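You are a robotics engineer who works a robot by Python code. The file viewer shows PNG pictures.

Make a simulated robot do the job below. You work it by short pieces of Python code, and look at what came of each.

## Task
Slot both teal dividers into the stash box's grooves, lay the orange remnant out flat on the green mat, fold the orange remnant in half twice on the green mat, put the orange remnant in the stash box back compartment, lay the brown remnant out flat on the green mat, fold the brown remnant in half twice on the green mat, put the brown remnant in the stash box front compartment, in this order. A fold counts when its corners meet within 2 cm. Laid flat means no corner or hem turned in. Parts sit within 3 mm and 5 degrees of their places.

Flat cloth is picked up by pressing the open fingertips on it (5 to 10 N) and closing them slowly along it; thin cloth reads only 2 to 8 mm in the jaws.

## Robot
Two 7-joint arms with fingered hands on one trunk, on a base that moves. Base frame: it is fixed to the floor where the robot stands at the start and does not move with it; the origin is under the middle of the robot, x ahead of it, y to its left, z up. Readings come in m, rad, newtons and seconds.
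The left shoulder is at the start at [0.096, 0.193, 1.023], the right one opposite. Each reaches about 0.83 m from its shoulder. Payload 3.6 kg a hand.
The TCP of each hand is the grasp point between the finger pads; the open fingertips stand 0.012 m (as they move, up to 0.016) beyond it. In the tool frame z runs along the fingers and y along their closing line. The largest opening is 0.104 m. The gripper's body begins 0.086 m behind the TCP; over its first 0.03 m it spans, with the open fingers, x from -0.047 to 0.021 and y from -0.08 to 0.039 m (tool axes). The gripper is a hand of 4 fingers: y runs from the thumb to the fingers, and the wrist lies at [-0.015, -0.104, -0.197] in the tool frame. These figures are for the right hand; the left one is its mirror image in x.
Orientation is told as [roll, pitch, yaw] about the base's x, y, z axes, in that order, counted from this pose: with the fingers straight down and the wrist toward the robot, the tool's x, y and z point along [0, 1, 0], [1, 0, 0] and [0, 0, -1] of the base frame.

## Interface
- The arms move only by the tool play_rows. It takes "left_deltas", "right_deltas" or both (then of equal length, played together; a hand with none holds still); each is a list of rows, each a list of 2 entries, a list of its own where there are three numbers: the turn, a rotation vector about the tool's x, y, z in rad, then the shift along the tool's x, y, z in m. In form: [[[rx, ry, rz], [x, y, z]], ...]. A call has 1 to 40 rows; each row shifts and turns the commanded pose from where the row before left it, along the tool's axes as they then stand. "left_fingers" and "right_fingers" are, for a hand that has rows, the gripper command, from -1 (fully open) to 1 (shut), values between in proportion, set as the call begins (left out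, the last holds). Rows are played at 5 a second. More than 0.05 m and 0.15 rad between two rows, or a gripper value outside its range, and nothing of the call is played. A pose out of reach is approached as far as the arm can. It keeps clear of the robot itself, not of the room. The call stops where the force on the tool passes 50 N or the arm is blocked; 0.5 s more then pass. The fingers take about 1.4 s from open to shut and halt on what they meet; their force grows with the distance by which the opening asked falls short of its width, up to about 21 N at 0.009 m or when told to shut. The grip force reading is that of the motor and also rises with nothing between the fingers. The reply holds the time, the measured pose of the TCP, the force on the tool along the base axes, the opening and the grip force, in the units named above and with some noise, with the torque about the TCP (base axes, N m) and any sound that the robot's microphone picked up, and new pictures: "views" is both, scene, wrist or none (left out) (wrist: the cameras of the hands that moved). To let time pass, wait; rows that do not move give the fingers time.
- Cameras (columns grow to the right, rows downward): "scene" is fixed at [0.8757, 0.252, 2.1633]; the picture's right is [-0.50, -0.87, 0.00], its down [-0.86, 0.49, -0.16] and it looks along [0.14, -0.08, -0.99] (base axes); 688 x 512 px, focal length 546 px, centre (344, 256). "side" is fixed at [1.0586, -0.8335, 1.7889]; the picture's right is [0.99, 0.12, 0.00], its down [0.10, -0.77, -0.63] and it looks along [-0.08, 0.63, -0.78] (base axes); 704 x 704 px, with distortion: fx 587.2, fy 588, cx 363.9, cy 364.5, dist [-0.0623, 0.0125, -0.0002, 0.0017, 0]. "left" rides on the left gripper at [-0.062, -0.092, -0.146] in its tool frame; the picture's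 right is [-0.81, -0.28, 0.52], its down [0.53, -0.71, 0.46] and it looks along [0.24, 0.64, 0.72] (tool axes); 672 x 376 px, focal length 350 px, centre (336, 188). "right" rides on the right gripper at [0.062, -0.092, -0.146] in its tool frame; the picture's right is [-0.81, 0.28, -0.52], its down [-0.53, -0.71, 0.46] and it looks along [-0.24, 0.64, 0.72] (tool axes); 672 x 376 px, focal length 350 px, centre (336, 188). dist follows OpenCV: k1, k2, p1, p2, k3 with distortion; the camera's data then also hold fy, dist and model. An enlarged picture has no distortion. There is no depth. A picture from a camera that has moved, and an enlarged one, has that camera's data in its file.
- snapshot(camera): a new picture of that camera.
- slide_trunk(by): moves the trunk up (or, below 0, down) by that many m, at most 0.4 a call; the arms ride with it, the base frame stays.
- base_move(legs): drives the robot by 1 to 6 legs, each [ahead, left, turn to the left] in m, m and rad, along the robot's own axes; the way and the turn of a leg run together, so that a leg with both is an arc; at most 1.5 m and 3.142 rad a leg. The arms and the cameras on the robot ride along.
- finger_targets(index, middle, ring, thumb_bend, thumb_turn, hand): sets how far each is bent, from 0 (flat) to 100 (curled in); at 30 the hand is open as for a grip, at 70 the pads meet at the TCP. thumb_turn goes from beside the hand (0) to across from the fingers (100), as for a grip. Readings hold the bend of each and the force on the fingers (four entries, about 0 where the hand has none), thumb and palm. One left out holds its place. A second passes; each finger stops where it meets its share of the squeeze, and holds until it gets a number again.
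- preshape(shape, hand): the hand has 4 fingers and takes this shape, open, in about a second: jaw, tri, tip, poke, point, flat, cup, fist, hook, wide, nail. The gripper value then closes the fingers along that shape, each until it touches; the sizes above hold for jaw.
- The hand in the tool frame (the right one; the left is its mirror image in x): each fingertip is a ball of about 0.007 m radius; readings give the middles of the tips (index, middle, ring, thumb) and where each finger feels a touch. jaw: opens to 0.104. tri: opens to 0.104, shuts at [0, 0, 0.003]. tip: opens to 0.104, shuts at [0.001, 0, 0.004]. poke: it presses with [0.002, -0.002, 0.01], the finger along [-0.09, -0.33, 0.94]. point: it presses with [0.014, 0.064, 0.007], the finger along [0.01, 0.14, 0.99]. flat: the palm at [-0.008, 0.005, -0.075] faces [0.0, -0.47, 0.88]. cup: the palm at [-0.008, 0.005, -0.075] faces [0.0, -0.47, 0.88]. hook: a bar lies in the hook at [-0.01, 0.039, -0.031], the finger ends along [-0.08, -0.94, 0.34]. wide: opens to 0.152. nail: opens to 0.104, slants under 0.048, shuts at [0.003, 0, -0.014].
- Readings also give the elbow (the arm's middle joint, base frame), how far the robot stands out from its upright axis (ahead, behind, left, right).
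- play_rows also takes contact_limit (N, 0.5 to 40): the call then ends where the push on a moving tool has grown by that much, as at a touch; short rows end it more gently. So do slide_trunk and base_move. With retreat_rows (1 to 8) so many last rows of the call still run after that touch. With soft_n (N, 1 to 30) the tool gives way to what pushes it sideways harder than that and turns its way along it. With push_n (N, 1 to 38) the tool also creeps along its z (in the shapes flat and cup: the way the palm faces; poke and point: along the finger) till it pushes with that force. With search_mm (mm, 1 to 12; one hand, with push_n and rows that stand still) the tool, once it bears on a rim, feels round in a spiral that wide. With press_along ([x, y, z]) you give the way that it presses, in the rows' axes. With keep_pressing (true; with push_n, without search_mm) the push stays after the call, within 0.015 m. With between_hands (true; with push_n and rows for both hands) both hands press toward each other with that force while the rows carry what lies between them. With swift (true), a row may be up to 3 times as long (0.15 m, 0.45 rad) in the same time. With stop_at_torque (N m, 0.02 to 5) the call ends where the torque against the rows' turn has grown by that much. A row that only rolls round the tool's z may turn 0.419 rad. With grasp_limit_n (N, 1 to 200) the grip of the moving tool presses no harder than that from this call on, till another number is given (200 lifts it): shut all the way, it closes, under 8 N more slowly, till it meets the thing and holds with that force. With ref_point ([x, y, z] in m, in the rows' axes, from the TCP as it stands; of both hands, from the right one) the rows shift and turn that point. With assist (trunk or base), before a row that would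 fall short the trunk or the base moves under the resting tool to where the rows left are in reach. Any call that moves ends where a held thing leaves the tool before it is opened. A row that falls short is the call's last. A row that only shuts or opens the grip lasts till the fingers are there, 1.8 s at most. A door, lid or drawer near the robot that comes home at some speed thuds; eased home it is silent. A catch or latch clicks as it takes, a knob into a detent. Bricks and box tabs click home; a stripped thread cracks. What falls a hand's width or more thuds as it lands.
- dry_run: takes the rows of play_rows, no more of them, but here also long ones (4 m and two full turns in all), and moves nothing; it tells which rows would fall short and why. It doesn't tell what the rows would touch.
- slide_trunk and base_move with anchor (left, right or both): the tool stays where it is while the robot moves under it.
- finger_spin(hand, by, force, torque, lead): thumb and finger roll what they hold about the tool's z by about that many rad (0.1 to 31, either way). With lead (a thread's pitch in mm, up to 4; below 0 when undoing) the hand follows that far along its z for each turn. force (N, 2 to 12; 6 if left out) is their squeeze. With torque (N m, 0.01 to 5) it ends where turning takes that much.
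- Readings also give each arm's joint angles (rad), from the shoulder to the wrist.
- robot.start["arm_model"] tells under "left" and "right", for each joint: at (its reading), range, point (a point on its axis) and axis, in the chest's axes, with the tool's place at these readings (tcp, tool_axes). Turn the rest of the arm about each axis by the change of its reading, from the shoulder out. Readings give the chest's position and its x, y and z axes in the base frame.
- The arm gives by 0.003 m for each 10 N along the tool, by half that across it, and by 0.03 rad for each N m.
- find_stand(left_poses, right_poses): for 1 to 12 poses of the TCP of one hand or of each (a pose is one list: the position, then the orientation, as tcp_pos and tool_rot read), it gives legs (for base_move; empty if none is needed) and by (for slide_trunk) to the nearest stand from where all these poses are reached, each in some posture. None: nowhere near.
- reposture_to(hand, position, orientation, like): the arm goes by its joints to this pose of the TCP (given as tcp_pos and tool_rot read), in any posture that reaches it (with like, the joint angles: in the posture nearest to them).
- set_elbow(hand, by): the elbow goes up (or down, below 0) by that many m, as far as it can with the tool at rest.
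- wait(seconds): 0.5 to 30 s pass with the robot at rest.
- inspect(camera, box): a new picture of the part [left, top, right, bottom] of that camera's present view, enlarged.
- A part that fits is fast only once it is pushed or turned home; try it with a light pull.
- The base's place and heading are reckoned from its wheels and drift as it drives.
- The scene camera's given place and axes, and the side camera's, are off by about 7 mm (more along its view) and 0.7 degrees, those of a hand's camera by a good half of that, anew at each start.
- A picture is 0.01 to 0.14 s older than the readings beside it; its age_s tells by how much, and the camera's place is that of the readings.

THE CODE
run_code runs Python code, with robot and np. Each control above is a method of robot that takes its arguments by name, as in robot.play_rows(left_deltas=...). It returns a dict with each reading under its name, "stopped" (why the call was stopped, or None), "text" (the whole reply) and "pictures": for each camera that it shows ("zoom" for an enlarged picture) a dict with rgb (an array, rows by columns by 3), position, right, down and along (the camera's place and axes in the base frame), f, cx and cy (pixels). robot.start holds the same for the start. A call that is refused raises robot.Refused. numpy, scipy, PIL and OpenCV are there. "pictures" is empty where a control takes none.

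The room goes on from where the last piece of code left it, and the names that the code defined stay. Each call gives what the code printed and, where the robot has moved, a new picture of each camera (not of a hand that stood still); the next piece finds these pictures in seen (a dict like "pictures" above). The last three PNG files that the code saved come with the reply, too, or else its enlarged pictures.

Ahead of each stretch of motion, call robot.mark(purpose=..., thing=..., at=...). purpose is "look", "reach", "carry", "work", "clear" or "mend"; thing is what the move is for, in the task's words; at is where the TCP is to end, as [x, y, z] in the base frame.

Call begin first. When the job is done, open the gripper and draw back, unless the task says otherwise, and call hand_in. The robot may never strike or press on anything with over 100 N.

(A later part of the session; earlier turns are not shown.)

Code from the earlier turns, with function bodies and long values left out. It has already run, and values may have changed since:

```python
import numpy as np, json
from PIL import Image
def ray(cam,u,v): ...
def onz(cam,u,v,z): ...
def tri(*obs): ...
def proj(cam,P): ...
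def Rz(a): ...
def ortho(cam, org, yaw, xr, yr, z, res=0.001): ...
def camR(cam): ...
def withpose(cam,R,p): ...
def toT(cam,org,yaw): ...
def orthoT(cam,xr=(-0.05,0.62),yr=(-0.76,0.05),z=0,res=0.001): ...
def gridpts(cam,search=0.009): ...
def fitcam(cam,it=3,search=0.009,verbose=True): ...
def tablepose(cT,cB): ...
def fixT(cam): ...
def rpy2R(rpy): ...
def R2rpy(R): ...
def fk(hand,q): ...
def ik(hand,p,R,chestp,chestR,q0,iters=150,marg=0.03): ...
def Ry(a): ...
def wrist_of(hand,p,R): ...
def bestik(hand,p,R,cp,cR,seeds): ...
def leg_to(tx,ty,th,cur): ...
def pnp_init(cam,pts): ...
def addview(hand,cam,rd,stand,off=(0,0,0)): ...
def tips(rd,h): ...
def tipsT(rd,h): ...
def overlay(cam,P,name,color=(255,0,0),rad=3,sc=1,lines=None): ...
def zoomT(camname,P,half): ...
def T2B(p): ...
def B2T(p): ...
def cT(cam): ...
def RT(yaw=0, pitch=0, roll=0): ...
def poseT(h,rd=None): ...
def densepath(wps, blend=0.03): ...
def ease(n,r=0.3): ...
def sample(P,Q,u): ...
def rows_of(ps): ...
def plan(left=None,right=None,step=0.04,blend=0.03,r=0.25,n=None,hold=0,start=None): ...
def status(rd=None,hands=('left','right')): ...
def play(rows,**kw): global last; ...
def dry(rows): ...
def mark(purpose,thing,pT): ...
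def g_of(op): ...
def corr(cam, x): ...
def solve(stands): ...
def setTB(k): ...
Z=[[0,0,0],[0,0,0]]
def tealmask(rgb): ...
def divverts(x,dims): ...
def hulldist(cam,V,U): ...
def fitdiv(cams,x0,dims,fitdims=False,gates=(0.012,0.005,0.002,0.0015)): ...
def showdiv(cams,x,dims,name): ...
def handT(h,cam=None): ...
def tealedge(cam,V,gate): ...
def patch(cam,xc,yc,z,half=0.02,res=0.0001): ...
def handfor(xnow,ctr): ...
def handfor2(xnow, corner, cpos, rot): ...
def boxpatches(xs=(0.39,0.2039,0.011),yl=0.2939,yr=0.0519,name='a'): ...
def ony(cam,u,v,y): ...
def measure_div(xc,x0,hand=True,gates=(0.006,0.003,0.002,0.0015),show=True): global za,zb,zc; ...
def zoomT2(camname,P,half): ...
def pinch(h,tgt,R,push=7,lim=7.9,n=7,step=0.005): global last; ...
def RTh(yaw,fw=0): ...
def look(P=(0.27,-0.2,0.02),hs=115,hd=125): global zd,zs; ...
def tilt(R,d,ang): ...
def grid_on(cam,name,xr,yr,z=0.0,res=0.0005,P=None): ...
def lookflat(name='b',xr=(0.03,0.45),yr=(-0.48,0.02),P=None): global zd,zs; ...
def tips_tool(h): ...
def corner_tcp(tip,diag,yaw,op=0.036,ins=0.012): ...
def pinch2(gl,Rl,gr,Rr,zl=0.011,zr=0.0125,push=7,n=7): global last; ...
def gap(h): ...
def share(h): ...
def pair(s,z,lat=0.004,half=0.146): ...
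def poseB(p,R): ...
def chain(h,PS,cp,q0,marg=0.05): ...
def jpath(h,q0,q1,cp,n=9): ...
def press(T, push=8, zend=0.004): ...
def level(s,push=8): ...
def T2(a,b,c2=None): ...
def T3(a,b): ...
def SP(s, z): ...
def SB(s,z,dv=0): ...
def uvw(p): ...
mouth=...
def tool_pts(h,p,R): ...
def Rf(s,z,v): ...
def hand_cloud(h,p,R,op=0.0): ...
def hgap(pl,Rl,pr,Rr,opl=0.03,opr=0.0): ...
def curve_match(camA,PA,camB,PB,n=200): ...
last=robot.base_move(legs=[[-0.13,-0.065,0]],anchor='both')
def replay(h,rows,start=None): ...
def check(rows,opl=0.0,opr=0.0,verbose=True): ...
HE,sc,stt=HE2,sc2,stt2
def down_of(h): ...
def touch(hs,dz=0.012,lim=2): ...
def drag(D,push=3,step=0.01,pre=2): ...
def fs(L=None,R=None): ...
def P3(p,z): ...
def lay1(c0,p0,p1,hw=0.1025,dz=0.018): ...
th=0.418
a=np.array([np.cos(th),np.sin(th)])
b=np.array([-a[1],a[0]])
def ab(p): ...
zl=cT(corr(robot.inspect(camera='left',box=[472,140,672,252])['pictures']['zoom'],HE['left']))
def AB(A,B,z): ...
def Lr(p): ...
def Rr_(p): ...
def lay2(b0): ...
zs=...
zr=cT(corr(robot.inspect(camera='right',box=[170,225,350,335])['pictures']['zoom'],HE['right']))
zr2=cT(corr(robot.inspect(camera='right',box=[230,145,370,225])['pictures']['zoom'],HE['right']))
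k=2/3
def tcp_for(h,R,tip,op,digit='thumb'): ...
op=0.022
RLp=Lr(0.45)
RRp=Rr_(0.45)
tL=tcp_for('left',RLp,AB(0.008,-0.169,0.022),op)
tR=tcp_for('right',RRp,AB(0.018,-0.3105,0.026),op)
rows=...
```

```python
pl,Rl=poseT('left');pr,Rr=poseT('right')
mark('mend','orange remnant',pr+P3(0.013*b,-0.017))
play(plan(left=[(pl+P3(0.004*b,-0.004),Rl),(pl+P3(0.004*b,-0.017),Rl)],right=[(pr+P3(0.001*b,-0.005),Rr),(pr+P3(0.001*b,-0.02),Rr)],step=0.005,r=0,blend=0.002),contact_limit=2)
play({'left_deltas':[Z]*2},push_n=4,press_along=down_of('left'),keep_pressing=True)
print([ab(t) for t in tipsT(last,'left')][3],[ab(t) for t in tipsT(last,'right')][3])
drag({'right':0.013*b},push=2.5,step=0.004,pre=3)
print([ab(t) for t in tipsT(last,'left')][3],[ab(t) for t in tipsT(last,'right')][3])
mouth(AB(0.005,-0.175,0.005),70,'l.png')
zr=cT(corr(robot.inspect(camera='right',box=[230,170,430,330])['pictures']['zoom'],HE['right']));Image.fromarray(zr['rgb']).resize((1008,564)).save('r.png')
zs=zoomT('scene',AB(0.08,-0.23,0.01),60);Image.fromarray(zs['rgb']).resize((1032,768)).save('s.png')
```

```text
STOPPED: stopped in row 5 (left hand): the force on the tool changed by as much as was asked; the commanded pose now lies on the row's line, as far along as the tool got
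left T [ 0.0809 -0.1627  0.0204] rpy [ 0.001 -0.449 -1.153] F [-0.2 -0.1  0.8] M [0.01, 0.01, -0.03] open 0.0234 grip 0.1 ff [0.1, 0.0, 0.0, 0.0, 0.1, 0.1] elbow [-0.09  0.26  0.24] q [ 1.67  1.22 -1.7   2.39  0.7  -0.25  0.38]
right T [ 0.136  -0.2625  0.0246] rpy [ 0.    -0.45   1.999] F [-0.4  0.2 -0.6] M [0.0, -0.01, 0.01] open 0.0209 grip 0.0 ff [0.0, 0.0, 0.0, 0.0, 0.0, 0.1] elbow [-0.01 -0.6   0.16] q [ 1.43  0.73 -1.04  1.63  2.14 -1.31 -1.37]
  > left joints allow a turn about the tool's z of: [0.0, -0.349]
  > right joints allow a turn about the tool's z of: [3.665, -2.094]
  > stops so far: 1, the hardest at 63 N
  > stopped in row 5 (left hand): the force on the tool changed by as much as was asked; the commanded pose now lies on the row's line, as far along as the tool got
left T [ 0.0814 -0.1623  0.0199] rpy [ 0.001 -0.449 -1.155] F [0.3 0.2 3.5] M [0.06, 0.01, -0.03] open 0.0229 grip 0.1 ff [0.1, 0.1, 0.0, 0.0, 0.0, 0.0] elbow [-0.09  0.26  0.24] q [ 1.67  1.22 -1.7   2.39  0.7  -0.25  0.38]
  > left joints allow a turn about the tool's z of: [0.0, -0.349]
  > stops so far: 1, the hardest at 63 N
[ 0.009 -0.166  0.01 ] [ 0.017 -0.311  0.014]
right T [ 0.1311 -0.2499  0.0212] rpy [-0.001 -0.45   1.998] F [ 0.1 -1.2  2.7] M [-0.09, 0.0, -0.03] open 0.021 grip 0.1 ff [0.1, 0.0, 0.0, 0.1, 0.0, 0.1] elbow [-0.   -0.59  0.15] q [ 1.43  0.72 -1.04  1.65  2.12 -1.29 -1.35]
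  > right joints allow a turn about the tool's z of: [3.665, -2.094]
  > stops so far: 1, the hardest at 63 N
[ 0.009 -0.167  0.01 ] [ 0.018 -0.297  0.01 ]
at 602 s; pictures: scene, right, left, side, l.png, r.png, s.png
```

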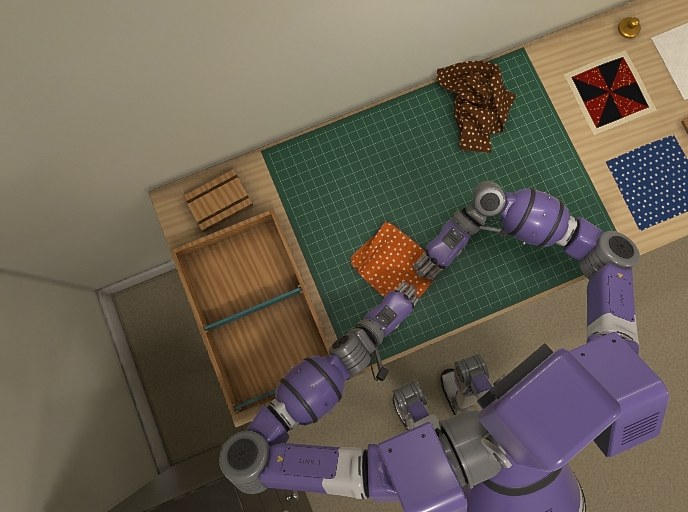

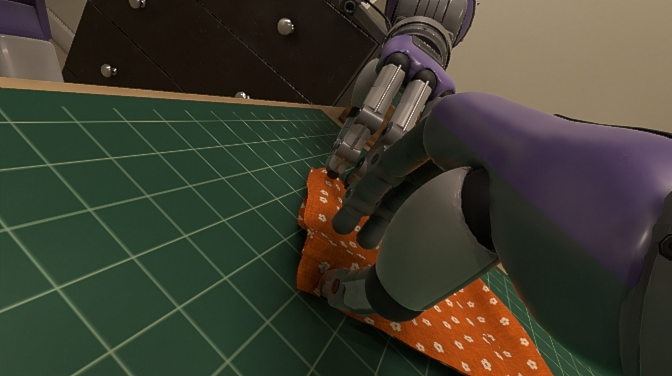

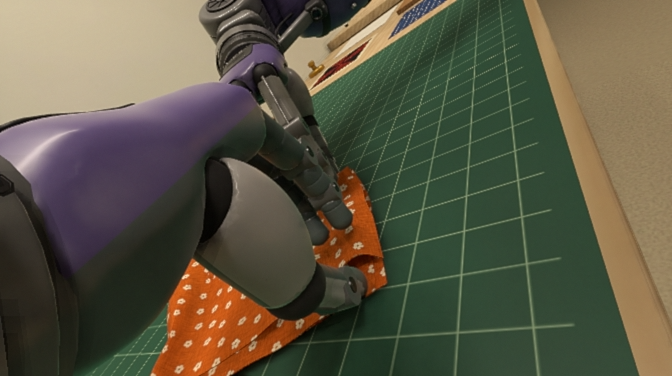

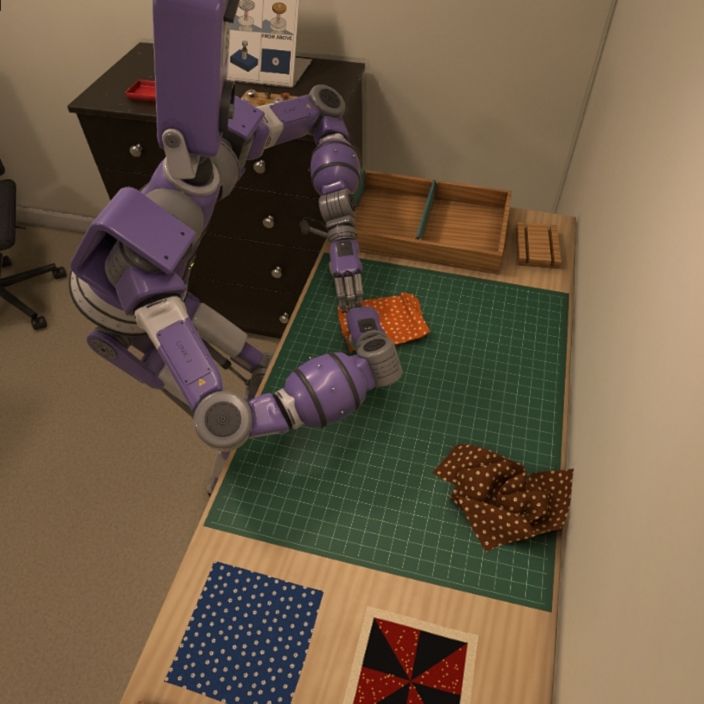

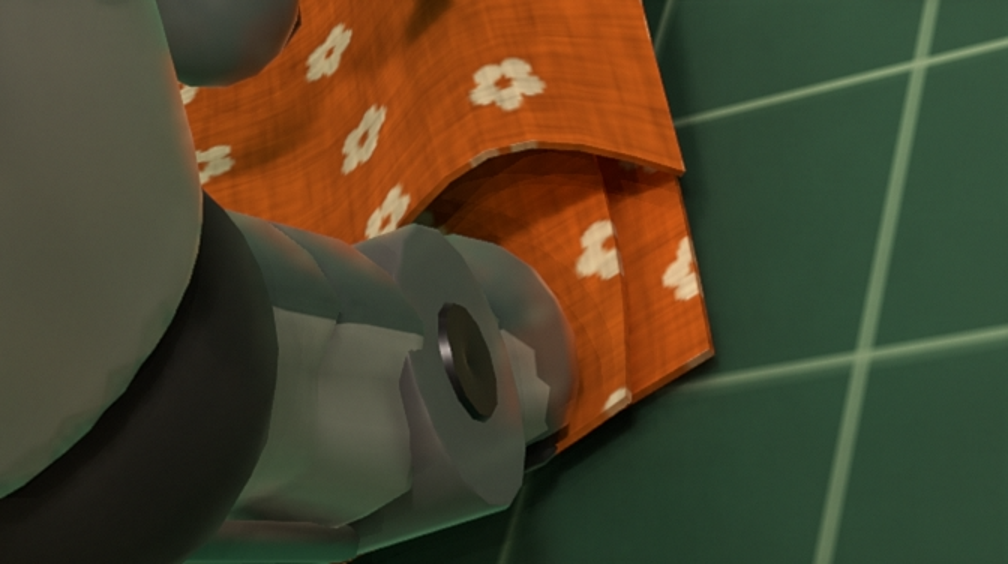

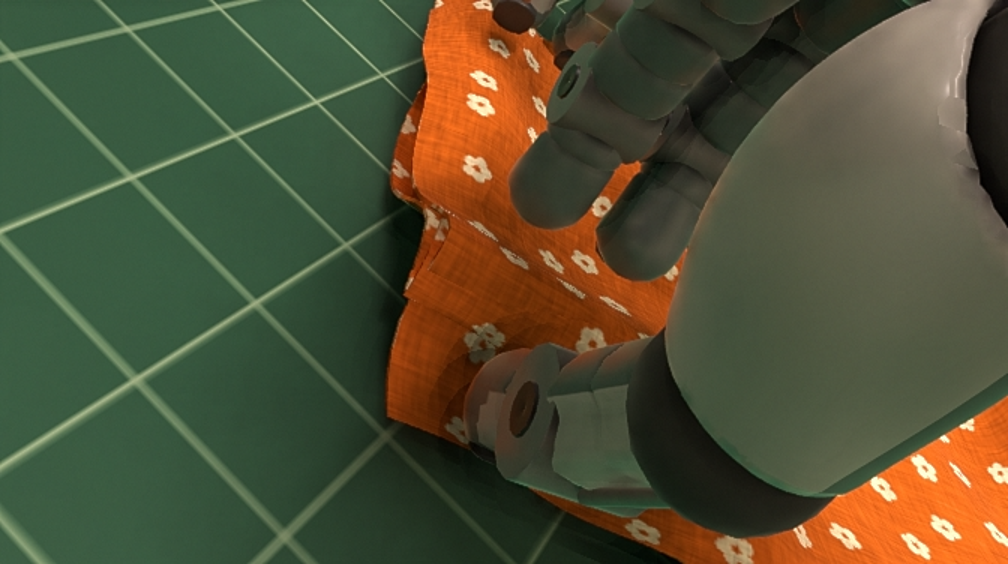

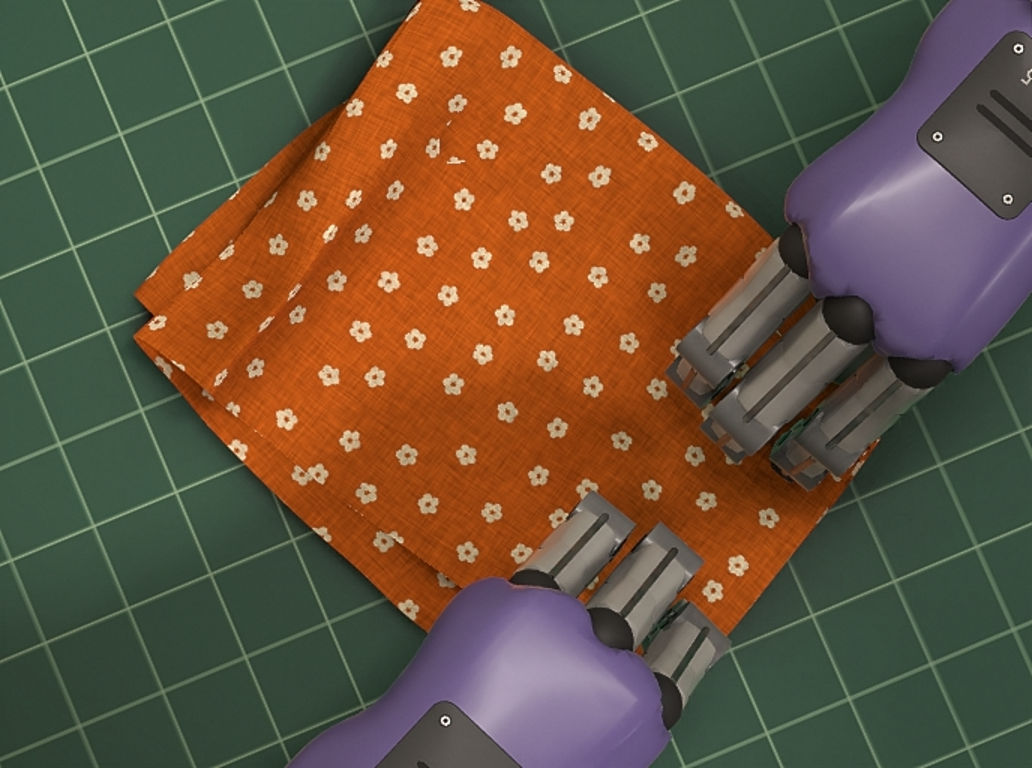

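```python
k=2/3
P={n:onz(zl,u*k,v*k,z) for n,(u,v,z) in dict(OL=(683,172,0.004),IR=(715,355,0.002),IL=(632,402,0.004)).items()}
for n,p in P.items(): print(n,ab(p))
print(np.linalg.norm(P['OL']-P['IL']),np.linalg.norm(P['OL']-P['IR']))
print([ab(onz(zl,540*k,145*k,z)) for z in(0.01,0.015,0.02)])
print([ab(t) for t in tipsT(last,'left')])
for uv in [(133,338),(136,297)]: print(ab(onz(zs,uv[0]*k,uv[1]*k,0.006)))
```

```text
OL [-0.01  -0.177  0.004]
IR [-0.008 -0.162  0.002]
IL [-0.003 -0.159  0.004]
0.01951818347653493 0.0159983738233437
[array([-0.002, -0.18 ,  0.01 ]), array([-0.004, -0.173,  0.015]), array([-0.007, -0.166,  0.02 ])]
[array([ 0.001, -0.201,  0.025]), array([ 0.019, -0.202,  0.025]), array([ 0.035, -0.201,  0.029]), array([ 0.009, -0.167,  0.01 ])]
[ 0.17  -0.165  0.006]
[ 0.178 -0.174  0.006]
at 602 s; pictures: none, as the robot has not moved
```

```python
pl,Rl=poseT('left');pr,Rr=poseT('right')
RG=RT(th,0.0);gC=AB(0.163,-0.238,0.055)
rows=plan(left=[(pl+[0,0,0.04],Rl),(AB(0.10,-0.205,0.08),RT(-0.35,0.2)),(gC,RG)],right=[(pr+P3(-0.01*b,0.04),Rr),((0.17,-0.36,0.10),RT(1.6,0.4)),((0.22,-0.45,0.13),RT(1.0,0.3))],step=0.04,blend=0.02)
if check(rows,0.04,0.03):
    mark('mend','orange remnant',gC)
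    play(rows,left_fingers=g_of(0.05))
    print([ab(t) for t in tipsT(last,'left')])
    lookflat('b',(0.0,0.38),(-0.36,0.02))
    zd=zoomT('side',AB(0.1,-0.235,0.01),65);Image.fromarray(zd['rgb']).resize((1000,1000)).save('a.png')
```

```text
rows 18 min gap 0.031 at 0 dist [0.1   0.309] | every row is in reach
left T [ 0.2469 -0.1493  0.0538] rpy [0.002 0.002 0.422] F [-0.4 -0.2 -0.7] M [-0.02, -0.03, -0.02] open 0.0503 grip 0.0 ff [0.1, 0.0, 0.1, 0.0, 0.1, 0.0] elbow [0.07 0.09 0.21] q [ 1.78  0.48 -1.33  1.93  0.66 -1.86  1.65]
right T [ 0.2189 -0.451   0.1258] rpy [ 0.008 -0.304  0.999] F [-0.4  0.1 -0.4] M [0.05, -0.01, 0.0] open 0.0216 grip 0.2 ff [0.0, 0.0, 0.1, 0.1, 0.0, 0.0] elbow [-0.12 -0.71  0.26] q [ 1.45  1.32 -0.84  1.88  1.99 -0.87 -0.67]
  > left joints allow a turn about the tool's z of: [4.189, -1.571]
  > right joints allow a turn about the tool's z of: [3.142, -2.793]
  > stops so far: 1, the hardest at 63 N
[array([ 0.197, -0.242,  0.05 ]), array([ 0.197, -0.226,  0.05 ]), array([ 0.196, -0.21 ,  0.054]), array([ 0.132, -0.237,  0.051])]
at 606 s; pictures: scene, right, left, side, b.png, a.png
```

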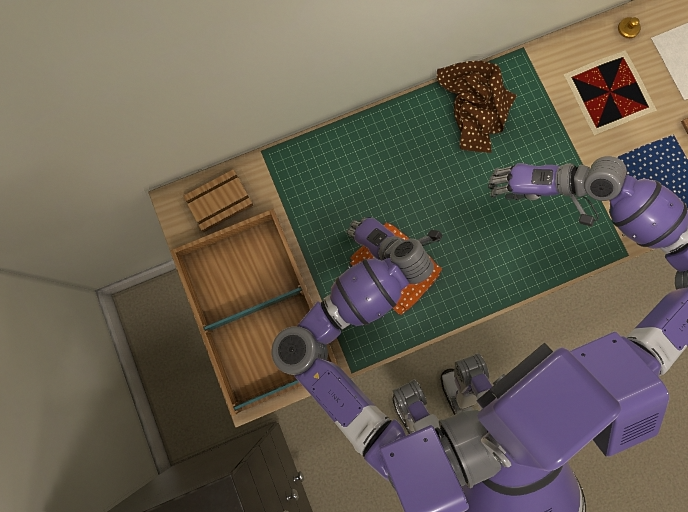

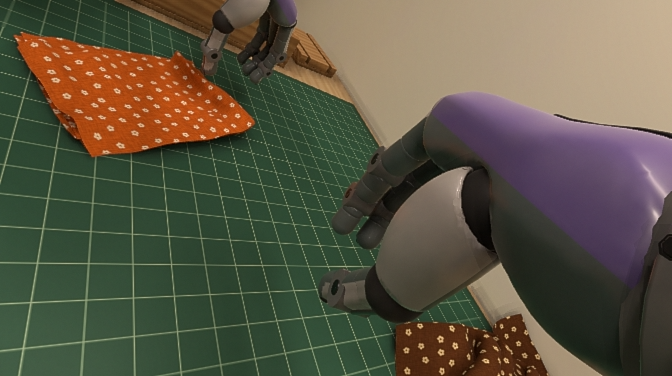

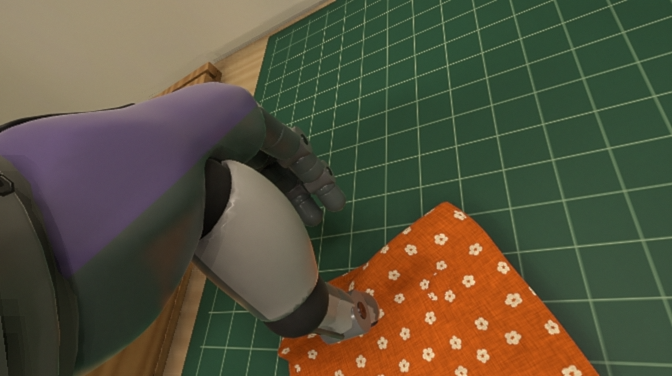

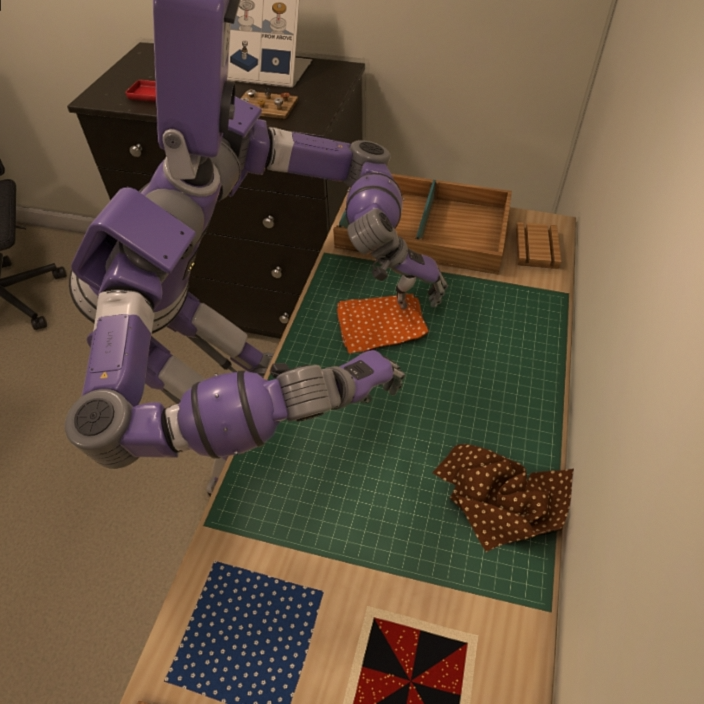

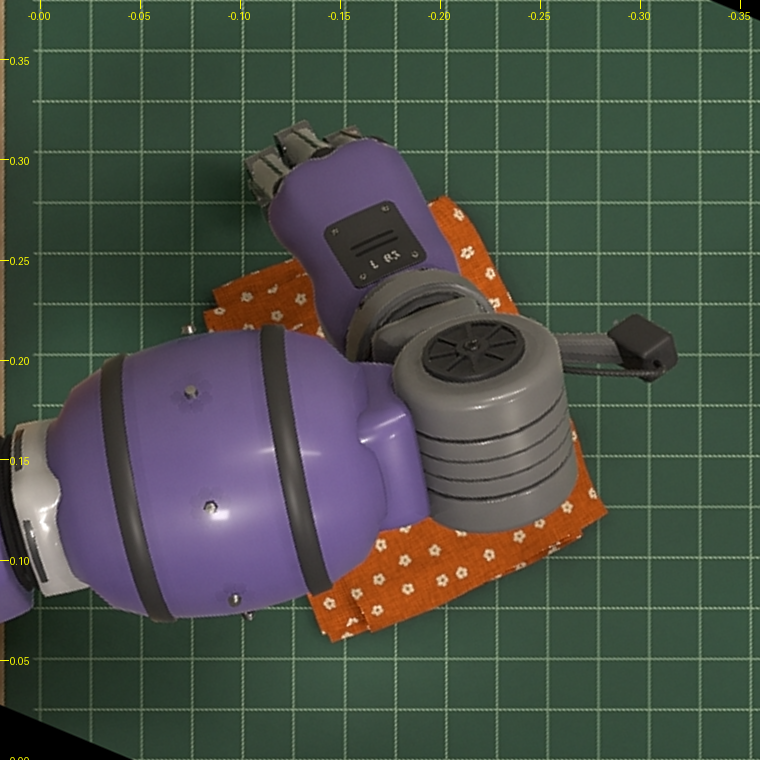

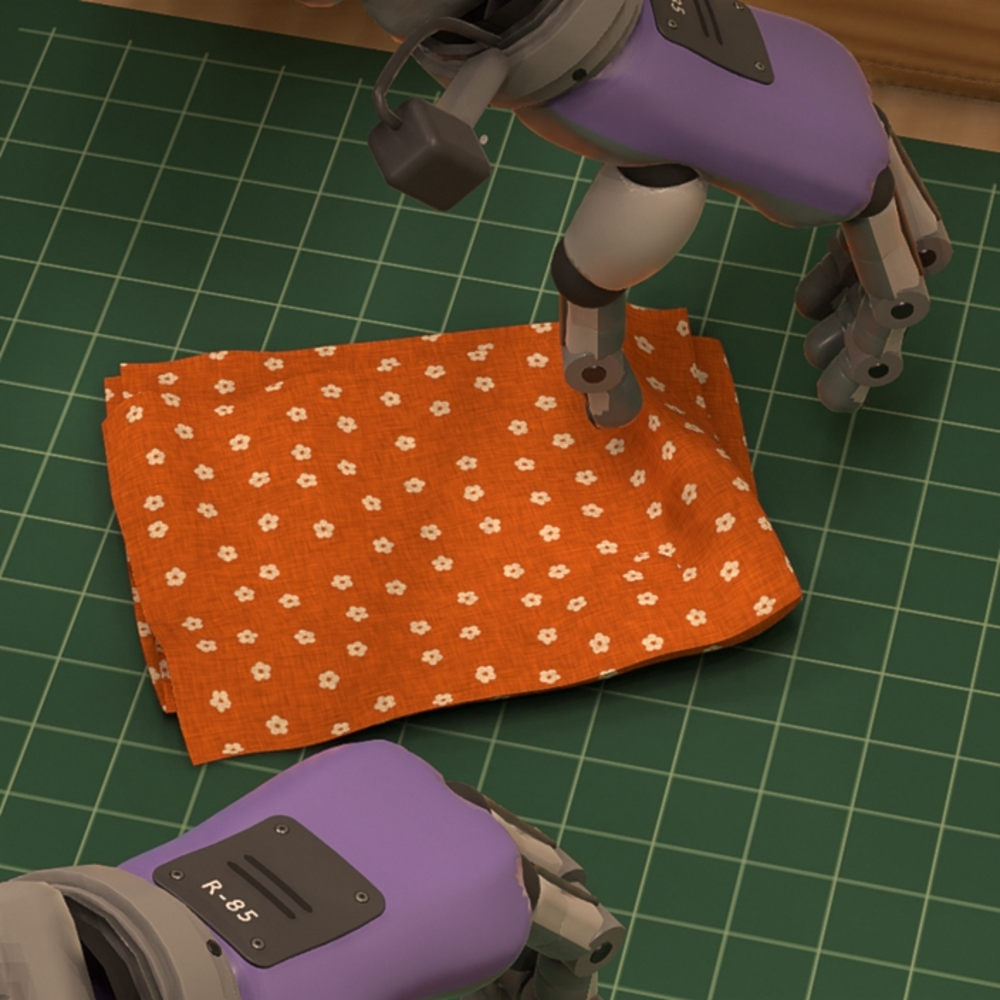

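```python
RG=RT(th,-0.035);g=AB(0.157,-0.237,0)[:2]
mark('mend','orange remnant',P3(g,0.012))
play(plan(left=[(P3(g,0.028),RG)],step=0.012))
s=press({'left':(g,RG)})
if abs(s['left'][0])>0.014: s=level(s)
print([ab(t) for t in tipsT(last,'left')])
zd=zoomT('side',AB(0.15,-0.235,0.01),40);Image.fromarray(zd['rgb']).save('a.png')
```

```text
left T [ 0.2385 -0.154   0.0262] rpy [0.005 0.034 0.423] F [-0.3  0.2 -0.5] M [0.0, -0.03, -0.03] open 0.0503 grip 0.1 ff [0.0, 0.1, 0.0, 0.0, 0.1, 0.0] elbow [0.06 0.09 0.19] q [ 1.72  0.47 -1.34  1.92  0.63 -1.83  1.67]
  > left joints allow a turn about the tool's z of: [4.189, -1.571]
  > stops so far: 1, the hardest at 63 N
STOPPED: stopped in row 5 (left hand): the force on the tool changed by as much as was asked; the commanded pose now lies on the row's line, as far along as the tool got
left T [ 0.24   -0.1539  0.0132] rpy [-0.003  0.037  0.414] F [ 0.4 -0.9  2.6] M [-0.02, -0.07, -0.01] open 0.0495 grip 0.1 ff [1.6, 0.0, 0.1, 0.0, 0.0, 0.0] elbow [0.05 0.1  0.19] q [ 1.71  0.48 -1.36  1.91  0.62 -1.78  1.67]
  > left_touch: [[-0.0098, 0.0333, 0.0113], -, -, -]
  > left joints allow a turn about the tool's z of: [4.189, -1.571]
  > stops so far: 1, the hardest at 63 N
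  > stopped in row 5 (left hand): the force on the tool changed by as much as was asked; the commanded pose now lies on the row's line, as far along as the tool got
left T [ 0.2403 -0.1542  0.0127] rpy [-0.008  0.033  0.414] F [-0.7 -0.4  9.5] M [-0.06, 0.18, 0.04] open 0.0501 grip 0.0 ff [2.1, 0.1, 0.1, 0.0, 0.0, 0.0] elbow [0.05 0.1  0.19] q [ 1.7   0.48 -1.37  1.91  0.61 -1.78  1.67]
  > left_touch: [[-0.0094, 0.0348, 0.0126], -, -, -]
  > left joints allow a turn about the tool's z of: [4.189, -1.571]
  > stops so far: 1, the hardest at 63 N
{'left': (-0.02, 9.5)}
left T [ 0.2403 -0.1526  0.0125] rpy [-0.009  0.047  0.412] F [ 0.2 -0.4  7.4] M [0.07, -0.08, -0.02] open 0.0508 grip 0.1 ff [1.5, 4.0, 0.1, 0.1, 0.1, 0.1] elbow [0.06 0.1  0.19] q [ 1.7   0.49 -1.36  1.9   0.62 -1.78  1.67]
  > left_touch: [[-0.0102, 0.034, 0.0111], [0.0105, 0.0317, 0.0112], -, -]
  > left joints allow a turn about the tool's z of: [4.189, -1.571]
  > stops so far: 1, the hardest at 63 N
{'left': (0.013, 7.4)}
[array([ 0.19 , -0.244,  0.008]), array([ 0.189, -0.226,  0.008]), array([ 0.189, -0.21 ,  0.011]), array([ 0.124, -0.237,  0.011])]
at 610 s; pictures: scene, left, side, a.png
```

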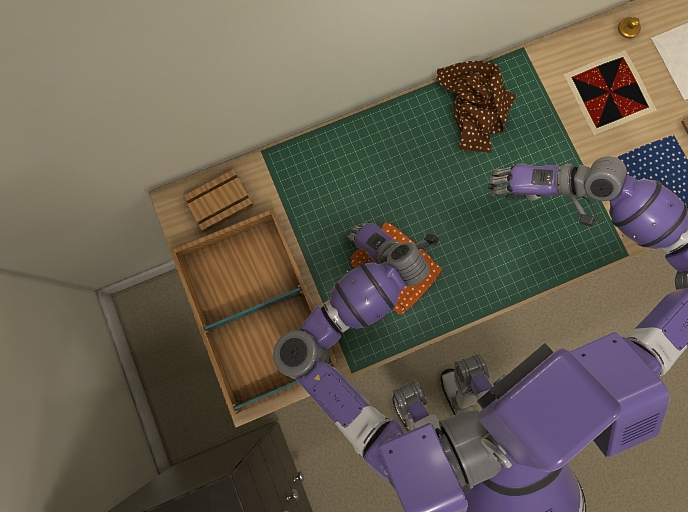

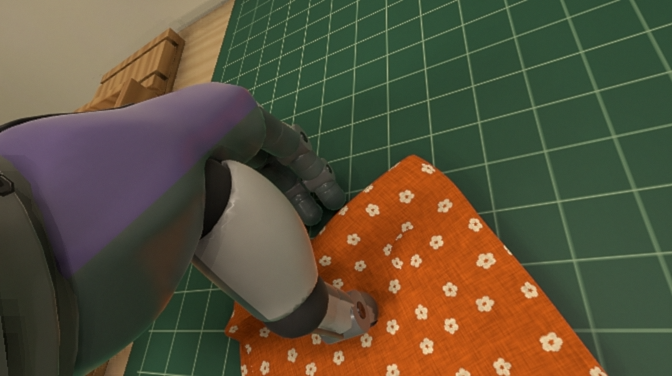

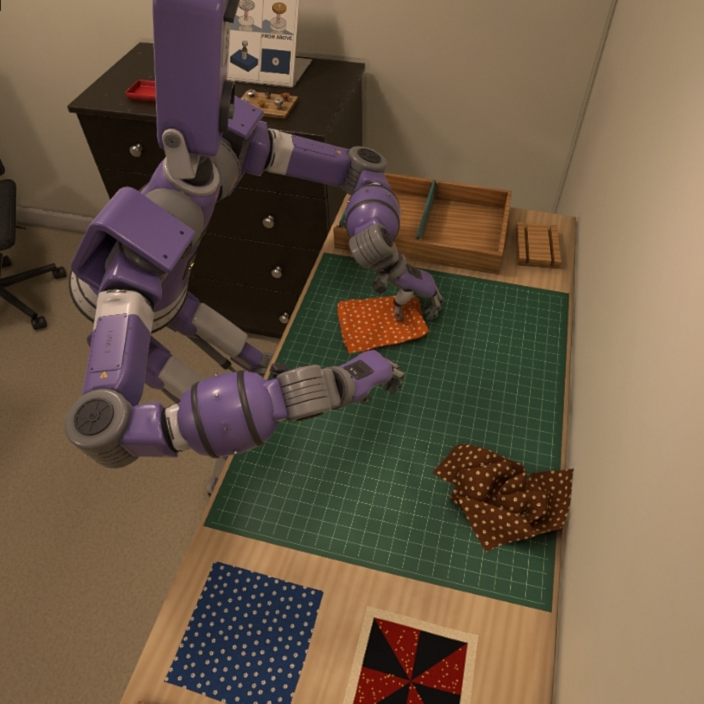

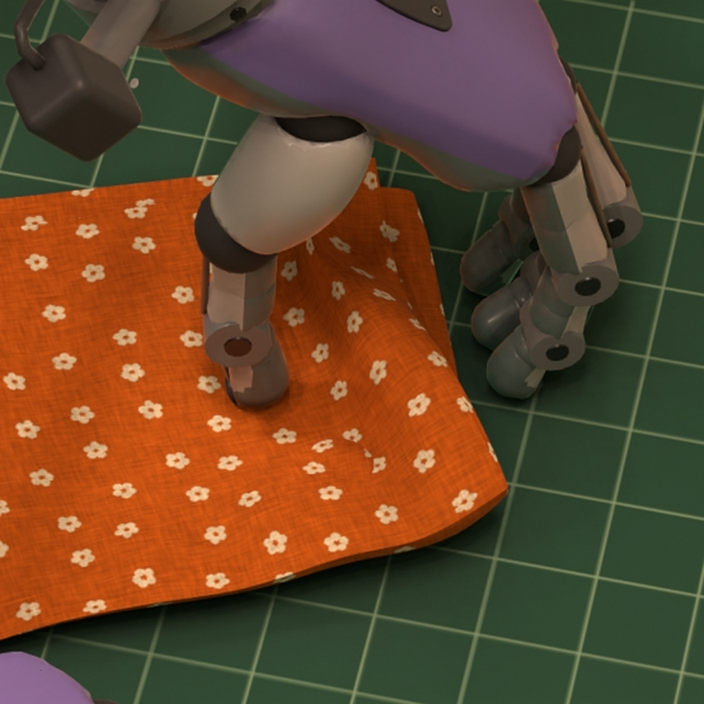

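```python
pl,Rl=poseT('left')
rows=plan(left=[(pl-P3(0.022*a,0),Rl)],n=7,r=0,hold=2)
play(rows,push_n=5,left_fingers=1,grasp_limit_n=7.9);print(gap('left'))
play({'left_deltas':[Z]*3},push_n=4,left_fingers=1,grasp_limit_n=14);print(gap('left'))
print([ab(t) for t in tipsT(last,'left')])
zd=zoomT('side',AB(0.13,-0.235,0.01),45);Image.fromarray(zd['rgb']).resize((900,900)).save('a.png')
mouth(AB(0.14,-0.27,0.015),110,'l.png')
```

```text
left T [ 0.2209 -0.1616  0.0138] rpy [-0.007  0.049  0.413] F [1.5 0.6 6.9] M [0.02, 0.05, -0.02] open 0.0021 grip 3.3 ff [0.0, 0.0, 0.0, 0.0, 0.1, 0.1] elbow [0.06 0.09 0.18] q [ 1.69  0.47 -1.36  1.96  0.61 -1.83  1.71]
  > left joints allow a turn about the tool's z of: [4.363, -1.396]
  > stops so far: 1, the hardest at 63 N
0.0214
left T [ 0.2205 -0.1616  0.0139] rpy [-0.007  0.049  0.413] F [-0.6  0.8  4.5] M [0.05, 0.05, -0.01] open 0.0 grip 14.2 ff [0.1, 0.0, 0.1, 0.1, 0.0, 0.0] elbow [0.06 0.09 0.18] q [ 1.69  0.47 -1.36  1.96  0.62 -1.84  1.71]
  > left joints allow a turn about the tool's z of: [4.363, -1.396]
  > stops so far: 1, the hardest at 63 N
0.0165
[array([ 0.141, -0.243,  0.009]), array([ 0.139, -0.227,  0.009]), array([ 0.136, -0.209,  0.013]), array([ 0.124, -0.236,  0.011])]
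at 614 s; pictures: scene, left, side, a.png, l.png
```

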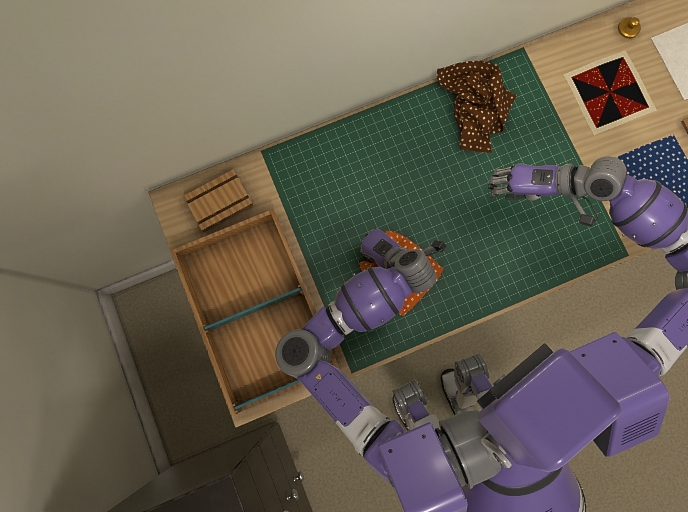

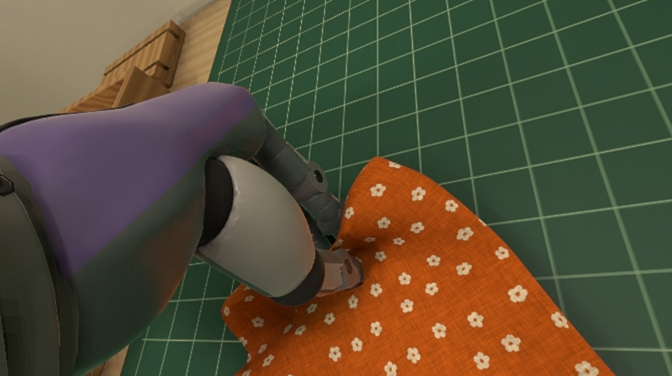

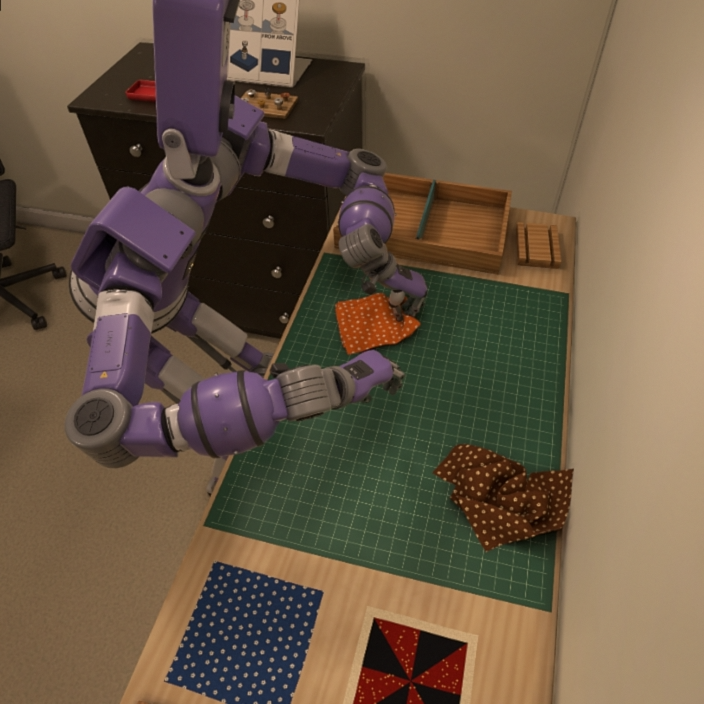

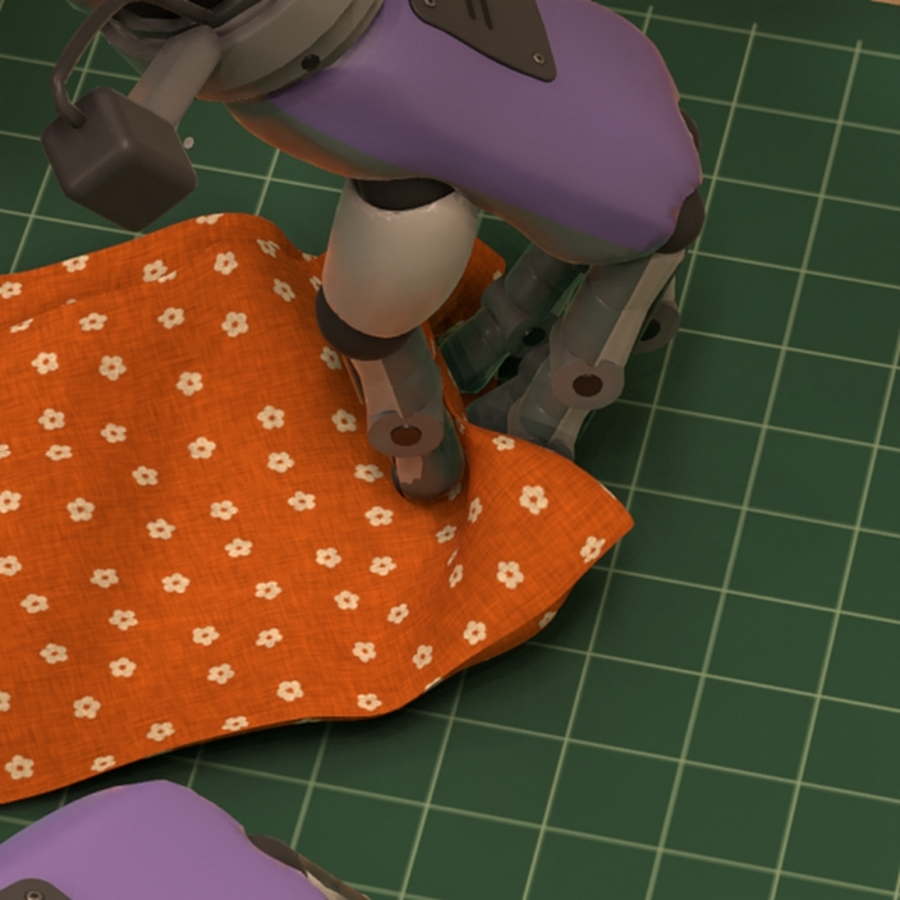

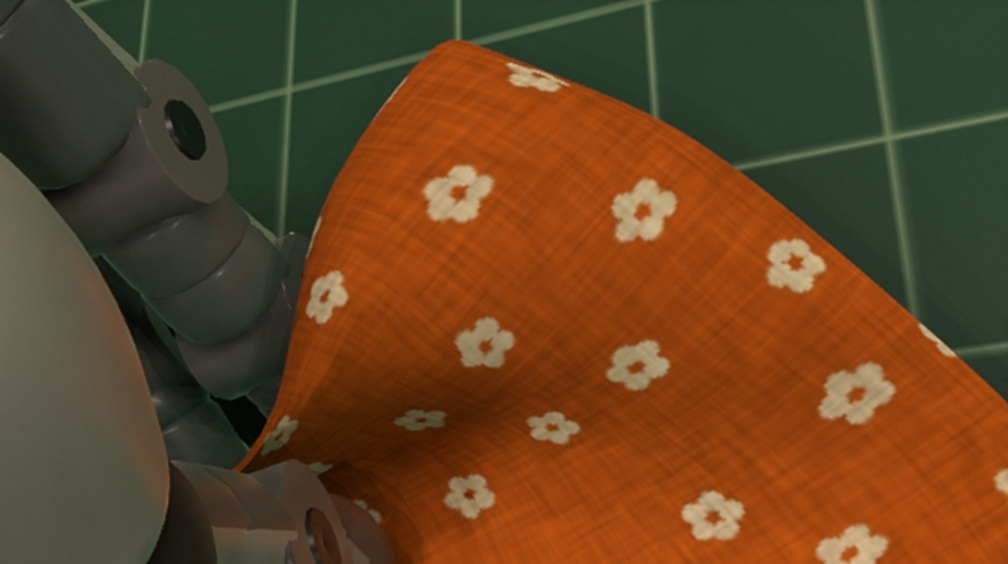

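```python
pl,Rl=poseT('left')
mark('mend','orange remnant',pl+[0,0,0.04])
play(plan(left=[(pl+P3(-0.008*a,0.042),Rl)],step=0.01));print(gap('left'))
zd=zoomT('side',AB(0.11,-0.235,0.02),55);Image.fromarray(zd['rgb']).resize((900,900)).save('a.png')
cr=handT('right');uv=proj(cr,AB(0.11,-0.25,0.02))[0];print(uv)
zr=cT(corr(robot.inspect(camera='right',box=[0,10,300,178])['pictures']['zoom'],HE['right']));Image.fromarray(zr['rgb']).resize((1008,564)).save('r.png')
```

```text
left T [ 0.2133 -0.1633  0.0544] rpy [-0.007  0.049  0.413] F [-0.1  0.3  0.6] M [-0.02, -0.01, 0.02] open 0.0 grip 14.0 ff [0.0, 0.0, 0.0, 0.1, 0.0, 0.1] elbow [0.07 0.1  0.22] q [ 1.81  0.48 -1.38  2.01  0.75 -1.88  1.76]
  > left joints allow a turn about the tool's z of: [4.363, -1.396]
  > stops so far: 1, the hardest at 63 N
0.0172
[186.4614  96.4257]
at 616 s; pictures: scene, left, side, a.png, r.png
```

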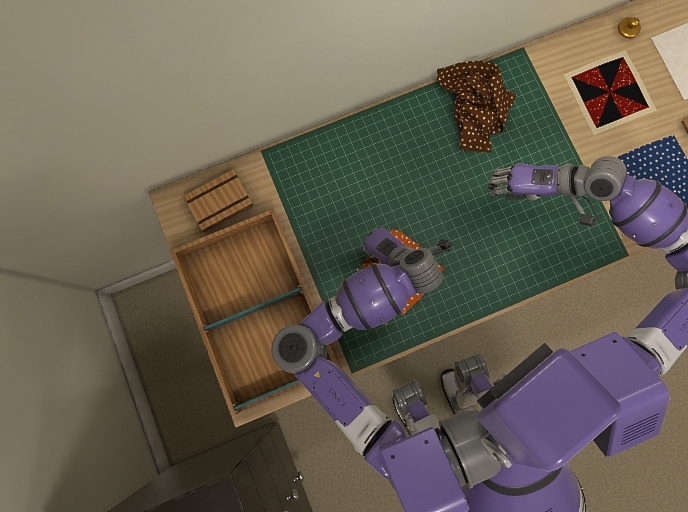

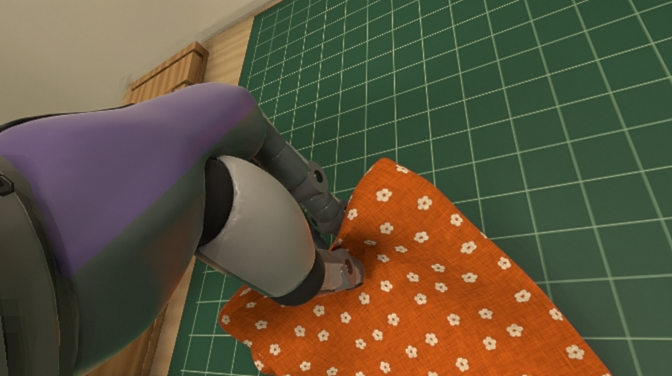

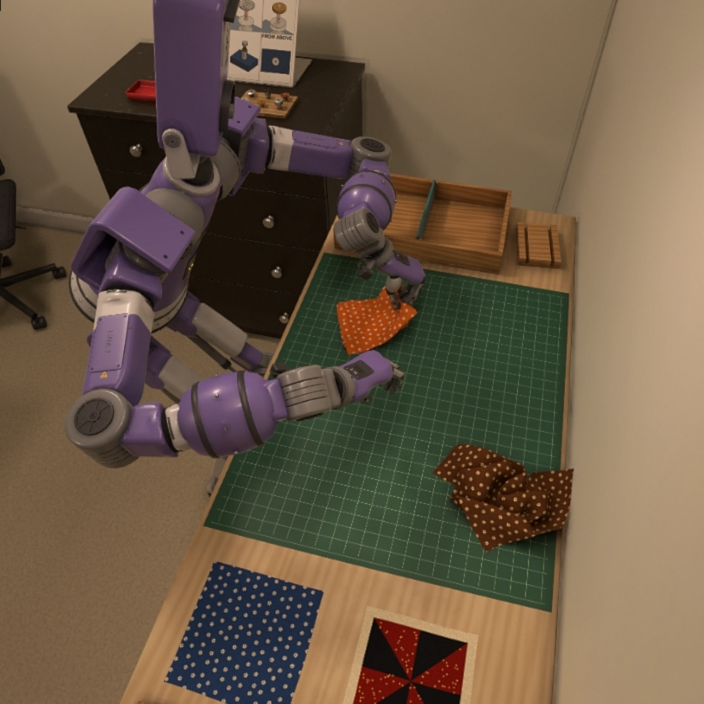

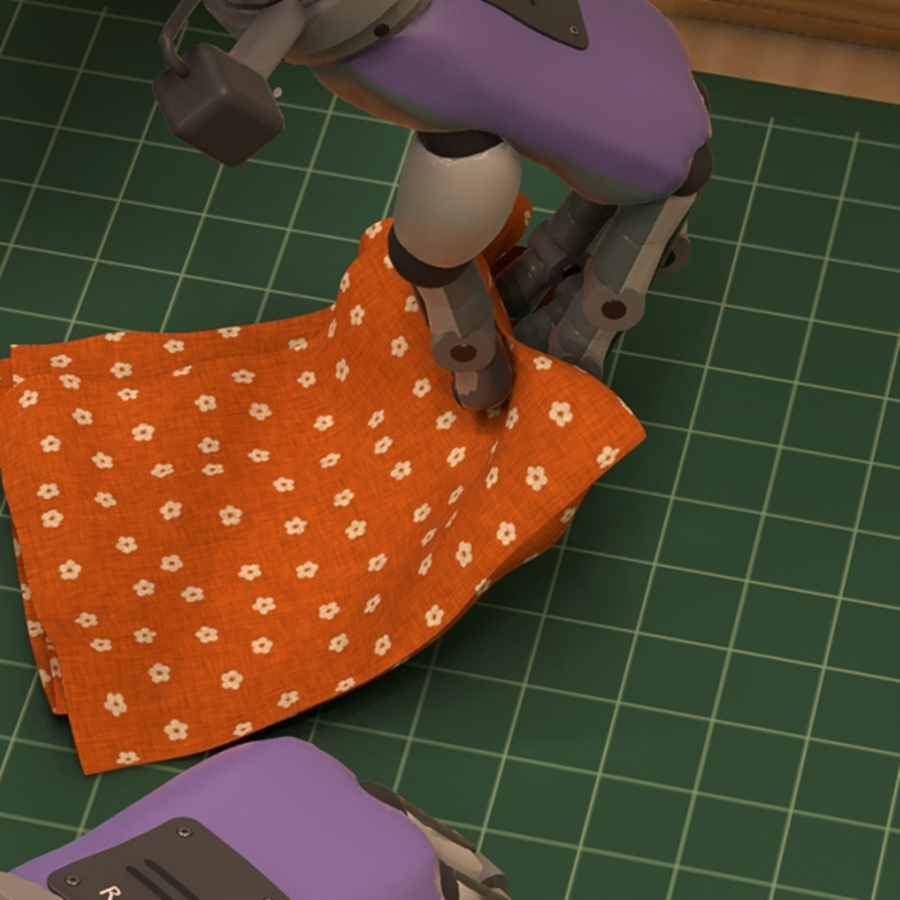

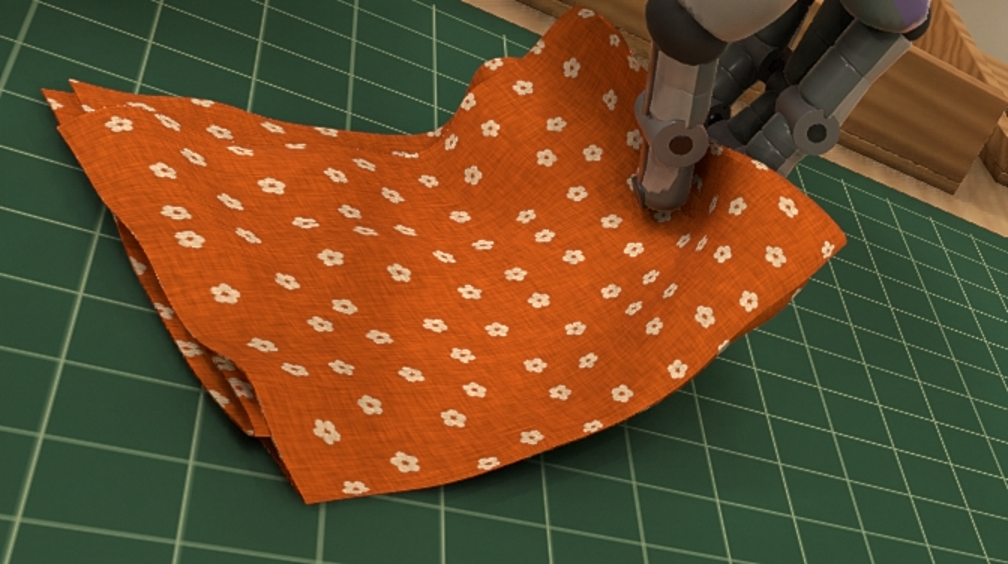

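```python
pl,Rl=poseT('left');RG=RT(th,0.0)
rows=plan(left=[(pl+P3(-0.025*a,0.07),Rl),((0.19,-0.165,0.185),RG)],step=0.02,blend=0.02,hold=2)
if check(rows):
    mark('mend','orange remnant',(0.19,-0.165,0.185))
    play(rows);print(gap('left'))
    zd=zoomT('side',(0.19,-0.165,0.1),60);Image.fromarray(zd['rgb']).resize((900,900)).save('a.png')
    cr=handT('right');print(proj(cr,(0.19,-0.165,0.03)))
    zr=cT(corr(robot.inspect(camera='right',box=[0,0,260,146])['pictures']['zoom'],HE['right']));Image.fromarray(zr['rgb']).resize((1008,564)).save('r.png')
```

```text
rows 11 min gap 0.153 at 0 dist [0.279 0.293] | every row is in reach
left T [ 0.188  -0.167   0.1859] rpy [ 0.003 -0.002  0.415] F [-0.2 -0.1 -0.9] M [-0.02, 0.0, -0.03] open 0.0 grip 13.8 ff [0.1, 0.0, 0.0, 0.0, 0.1, 0.0] elbow [0.07 0.09 0.4 ] q [ 2.46  0.47 -1.65  2.09  1.29 -1.77  1.97]
  > left joints allow a turn about the tool's z of: [4.363, -1.745]
  > stops so far: 1, the hardest at 63 N
0.0172
[[176.5042  75.0624]]
at 619 s; pictures: scene, left, side, a.png, r.png
```

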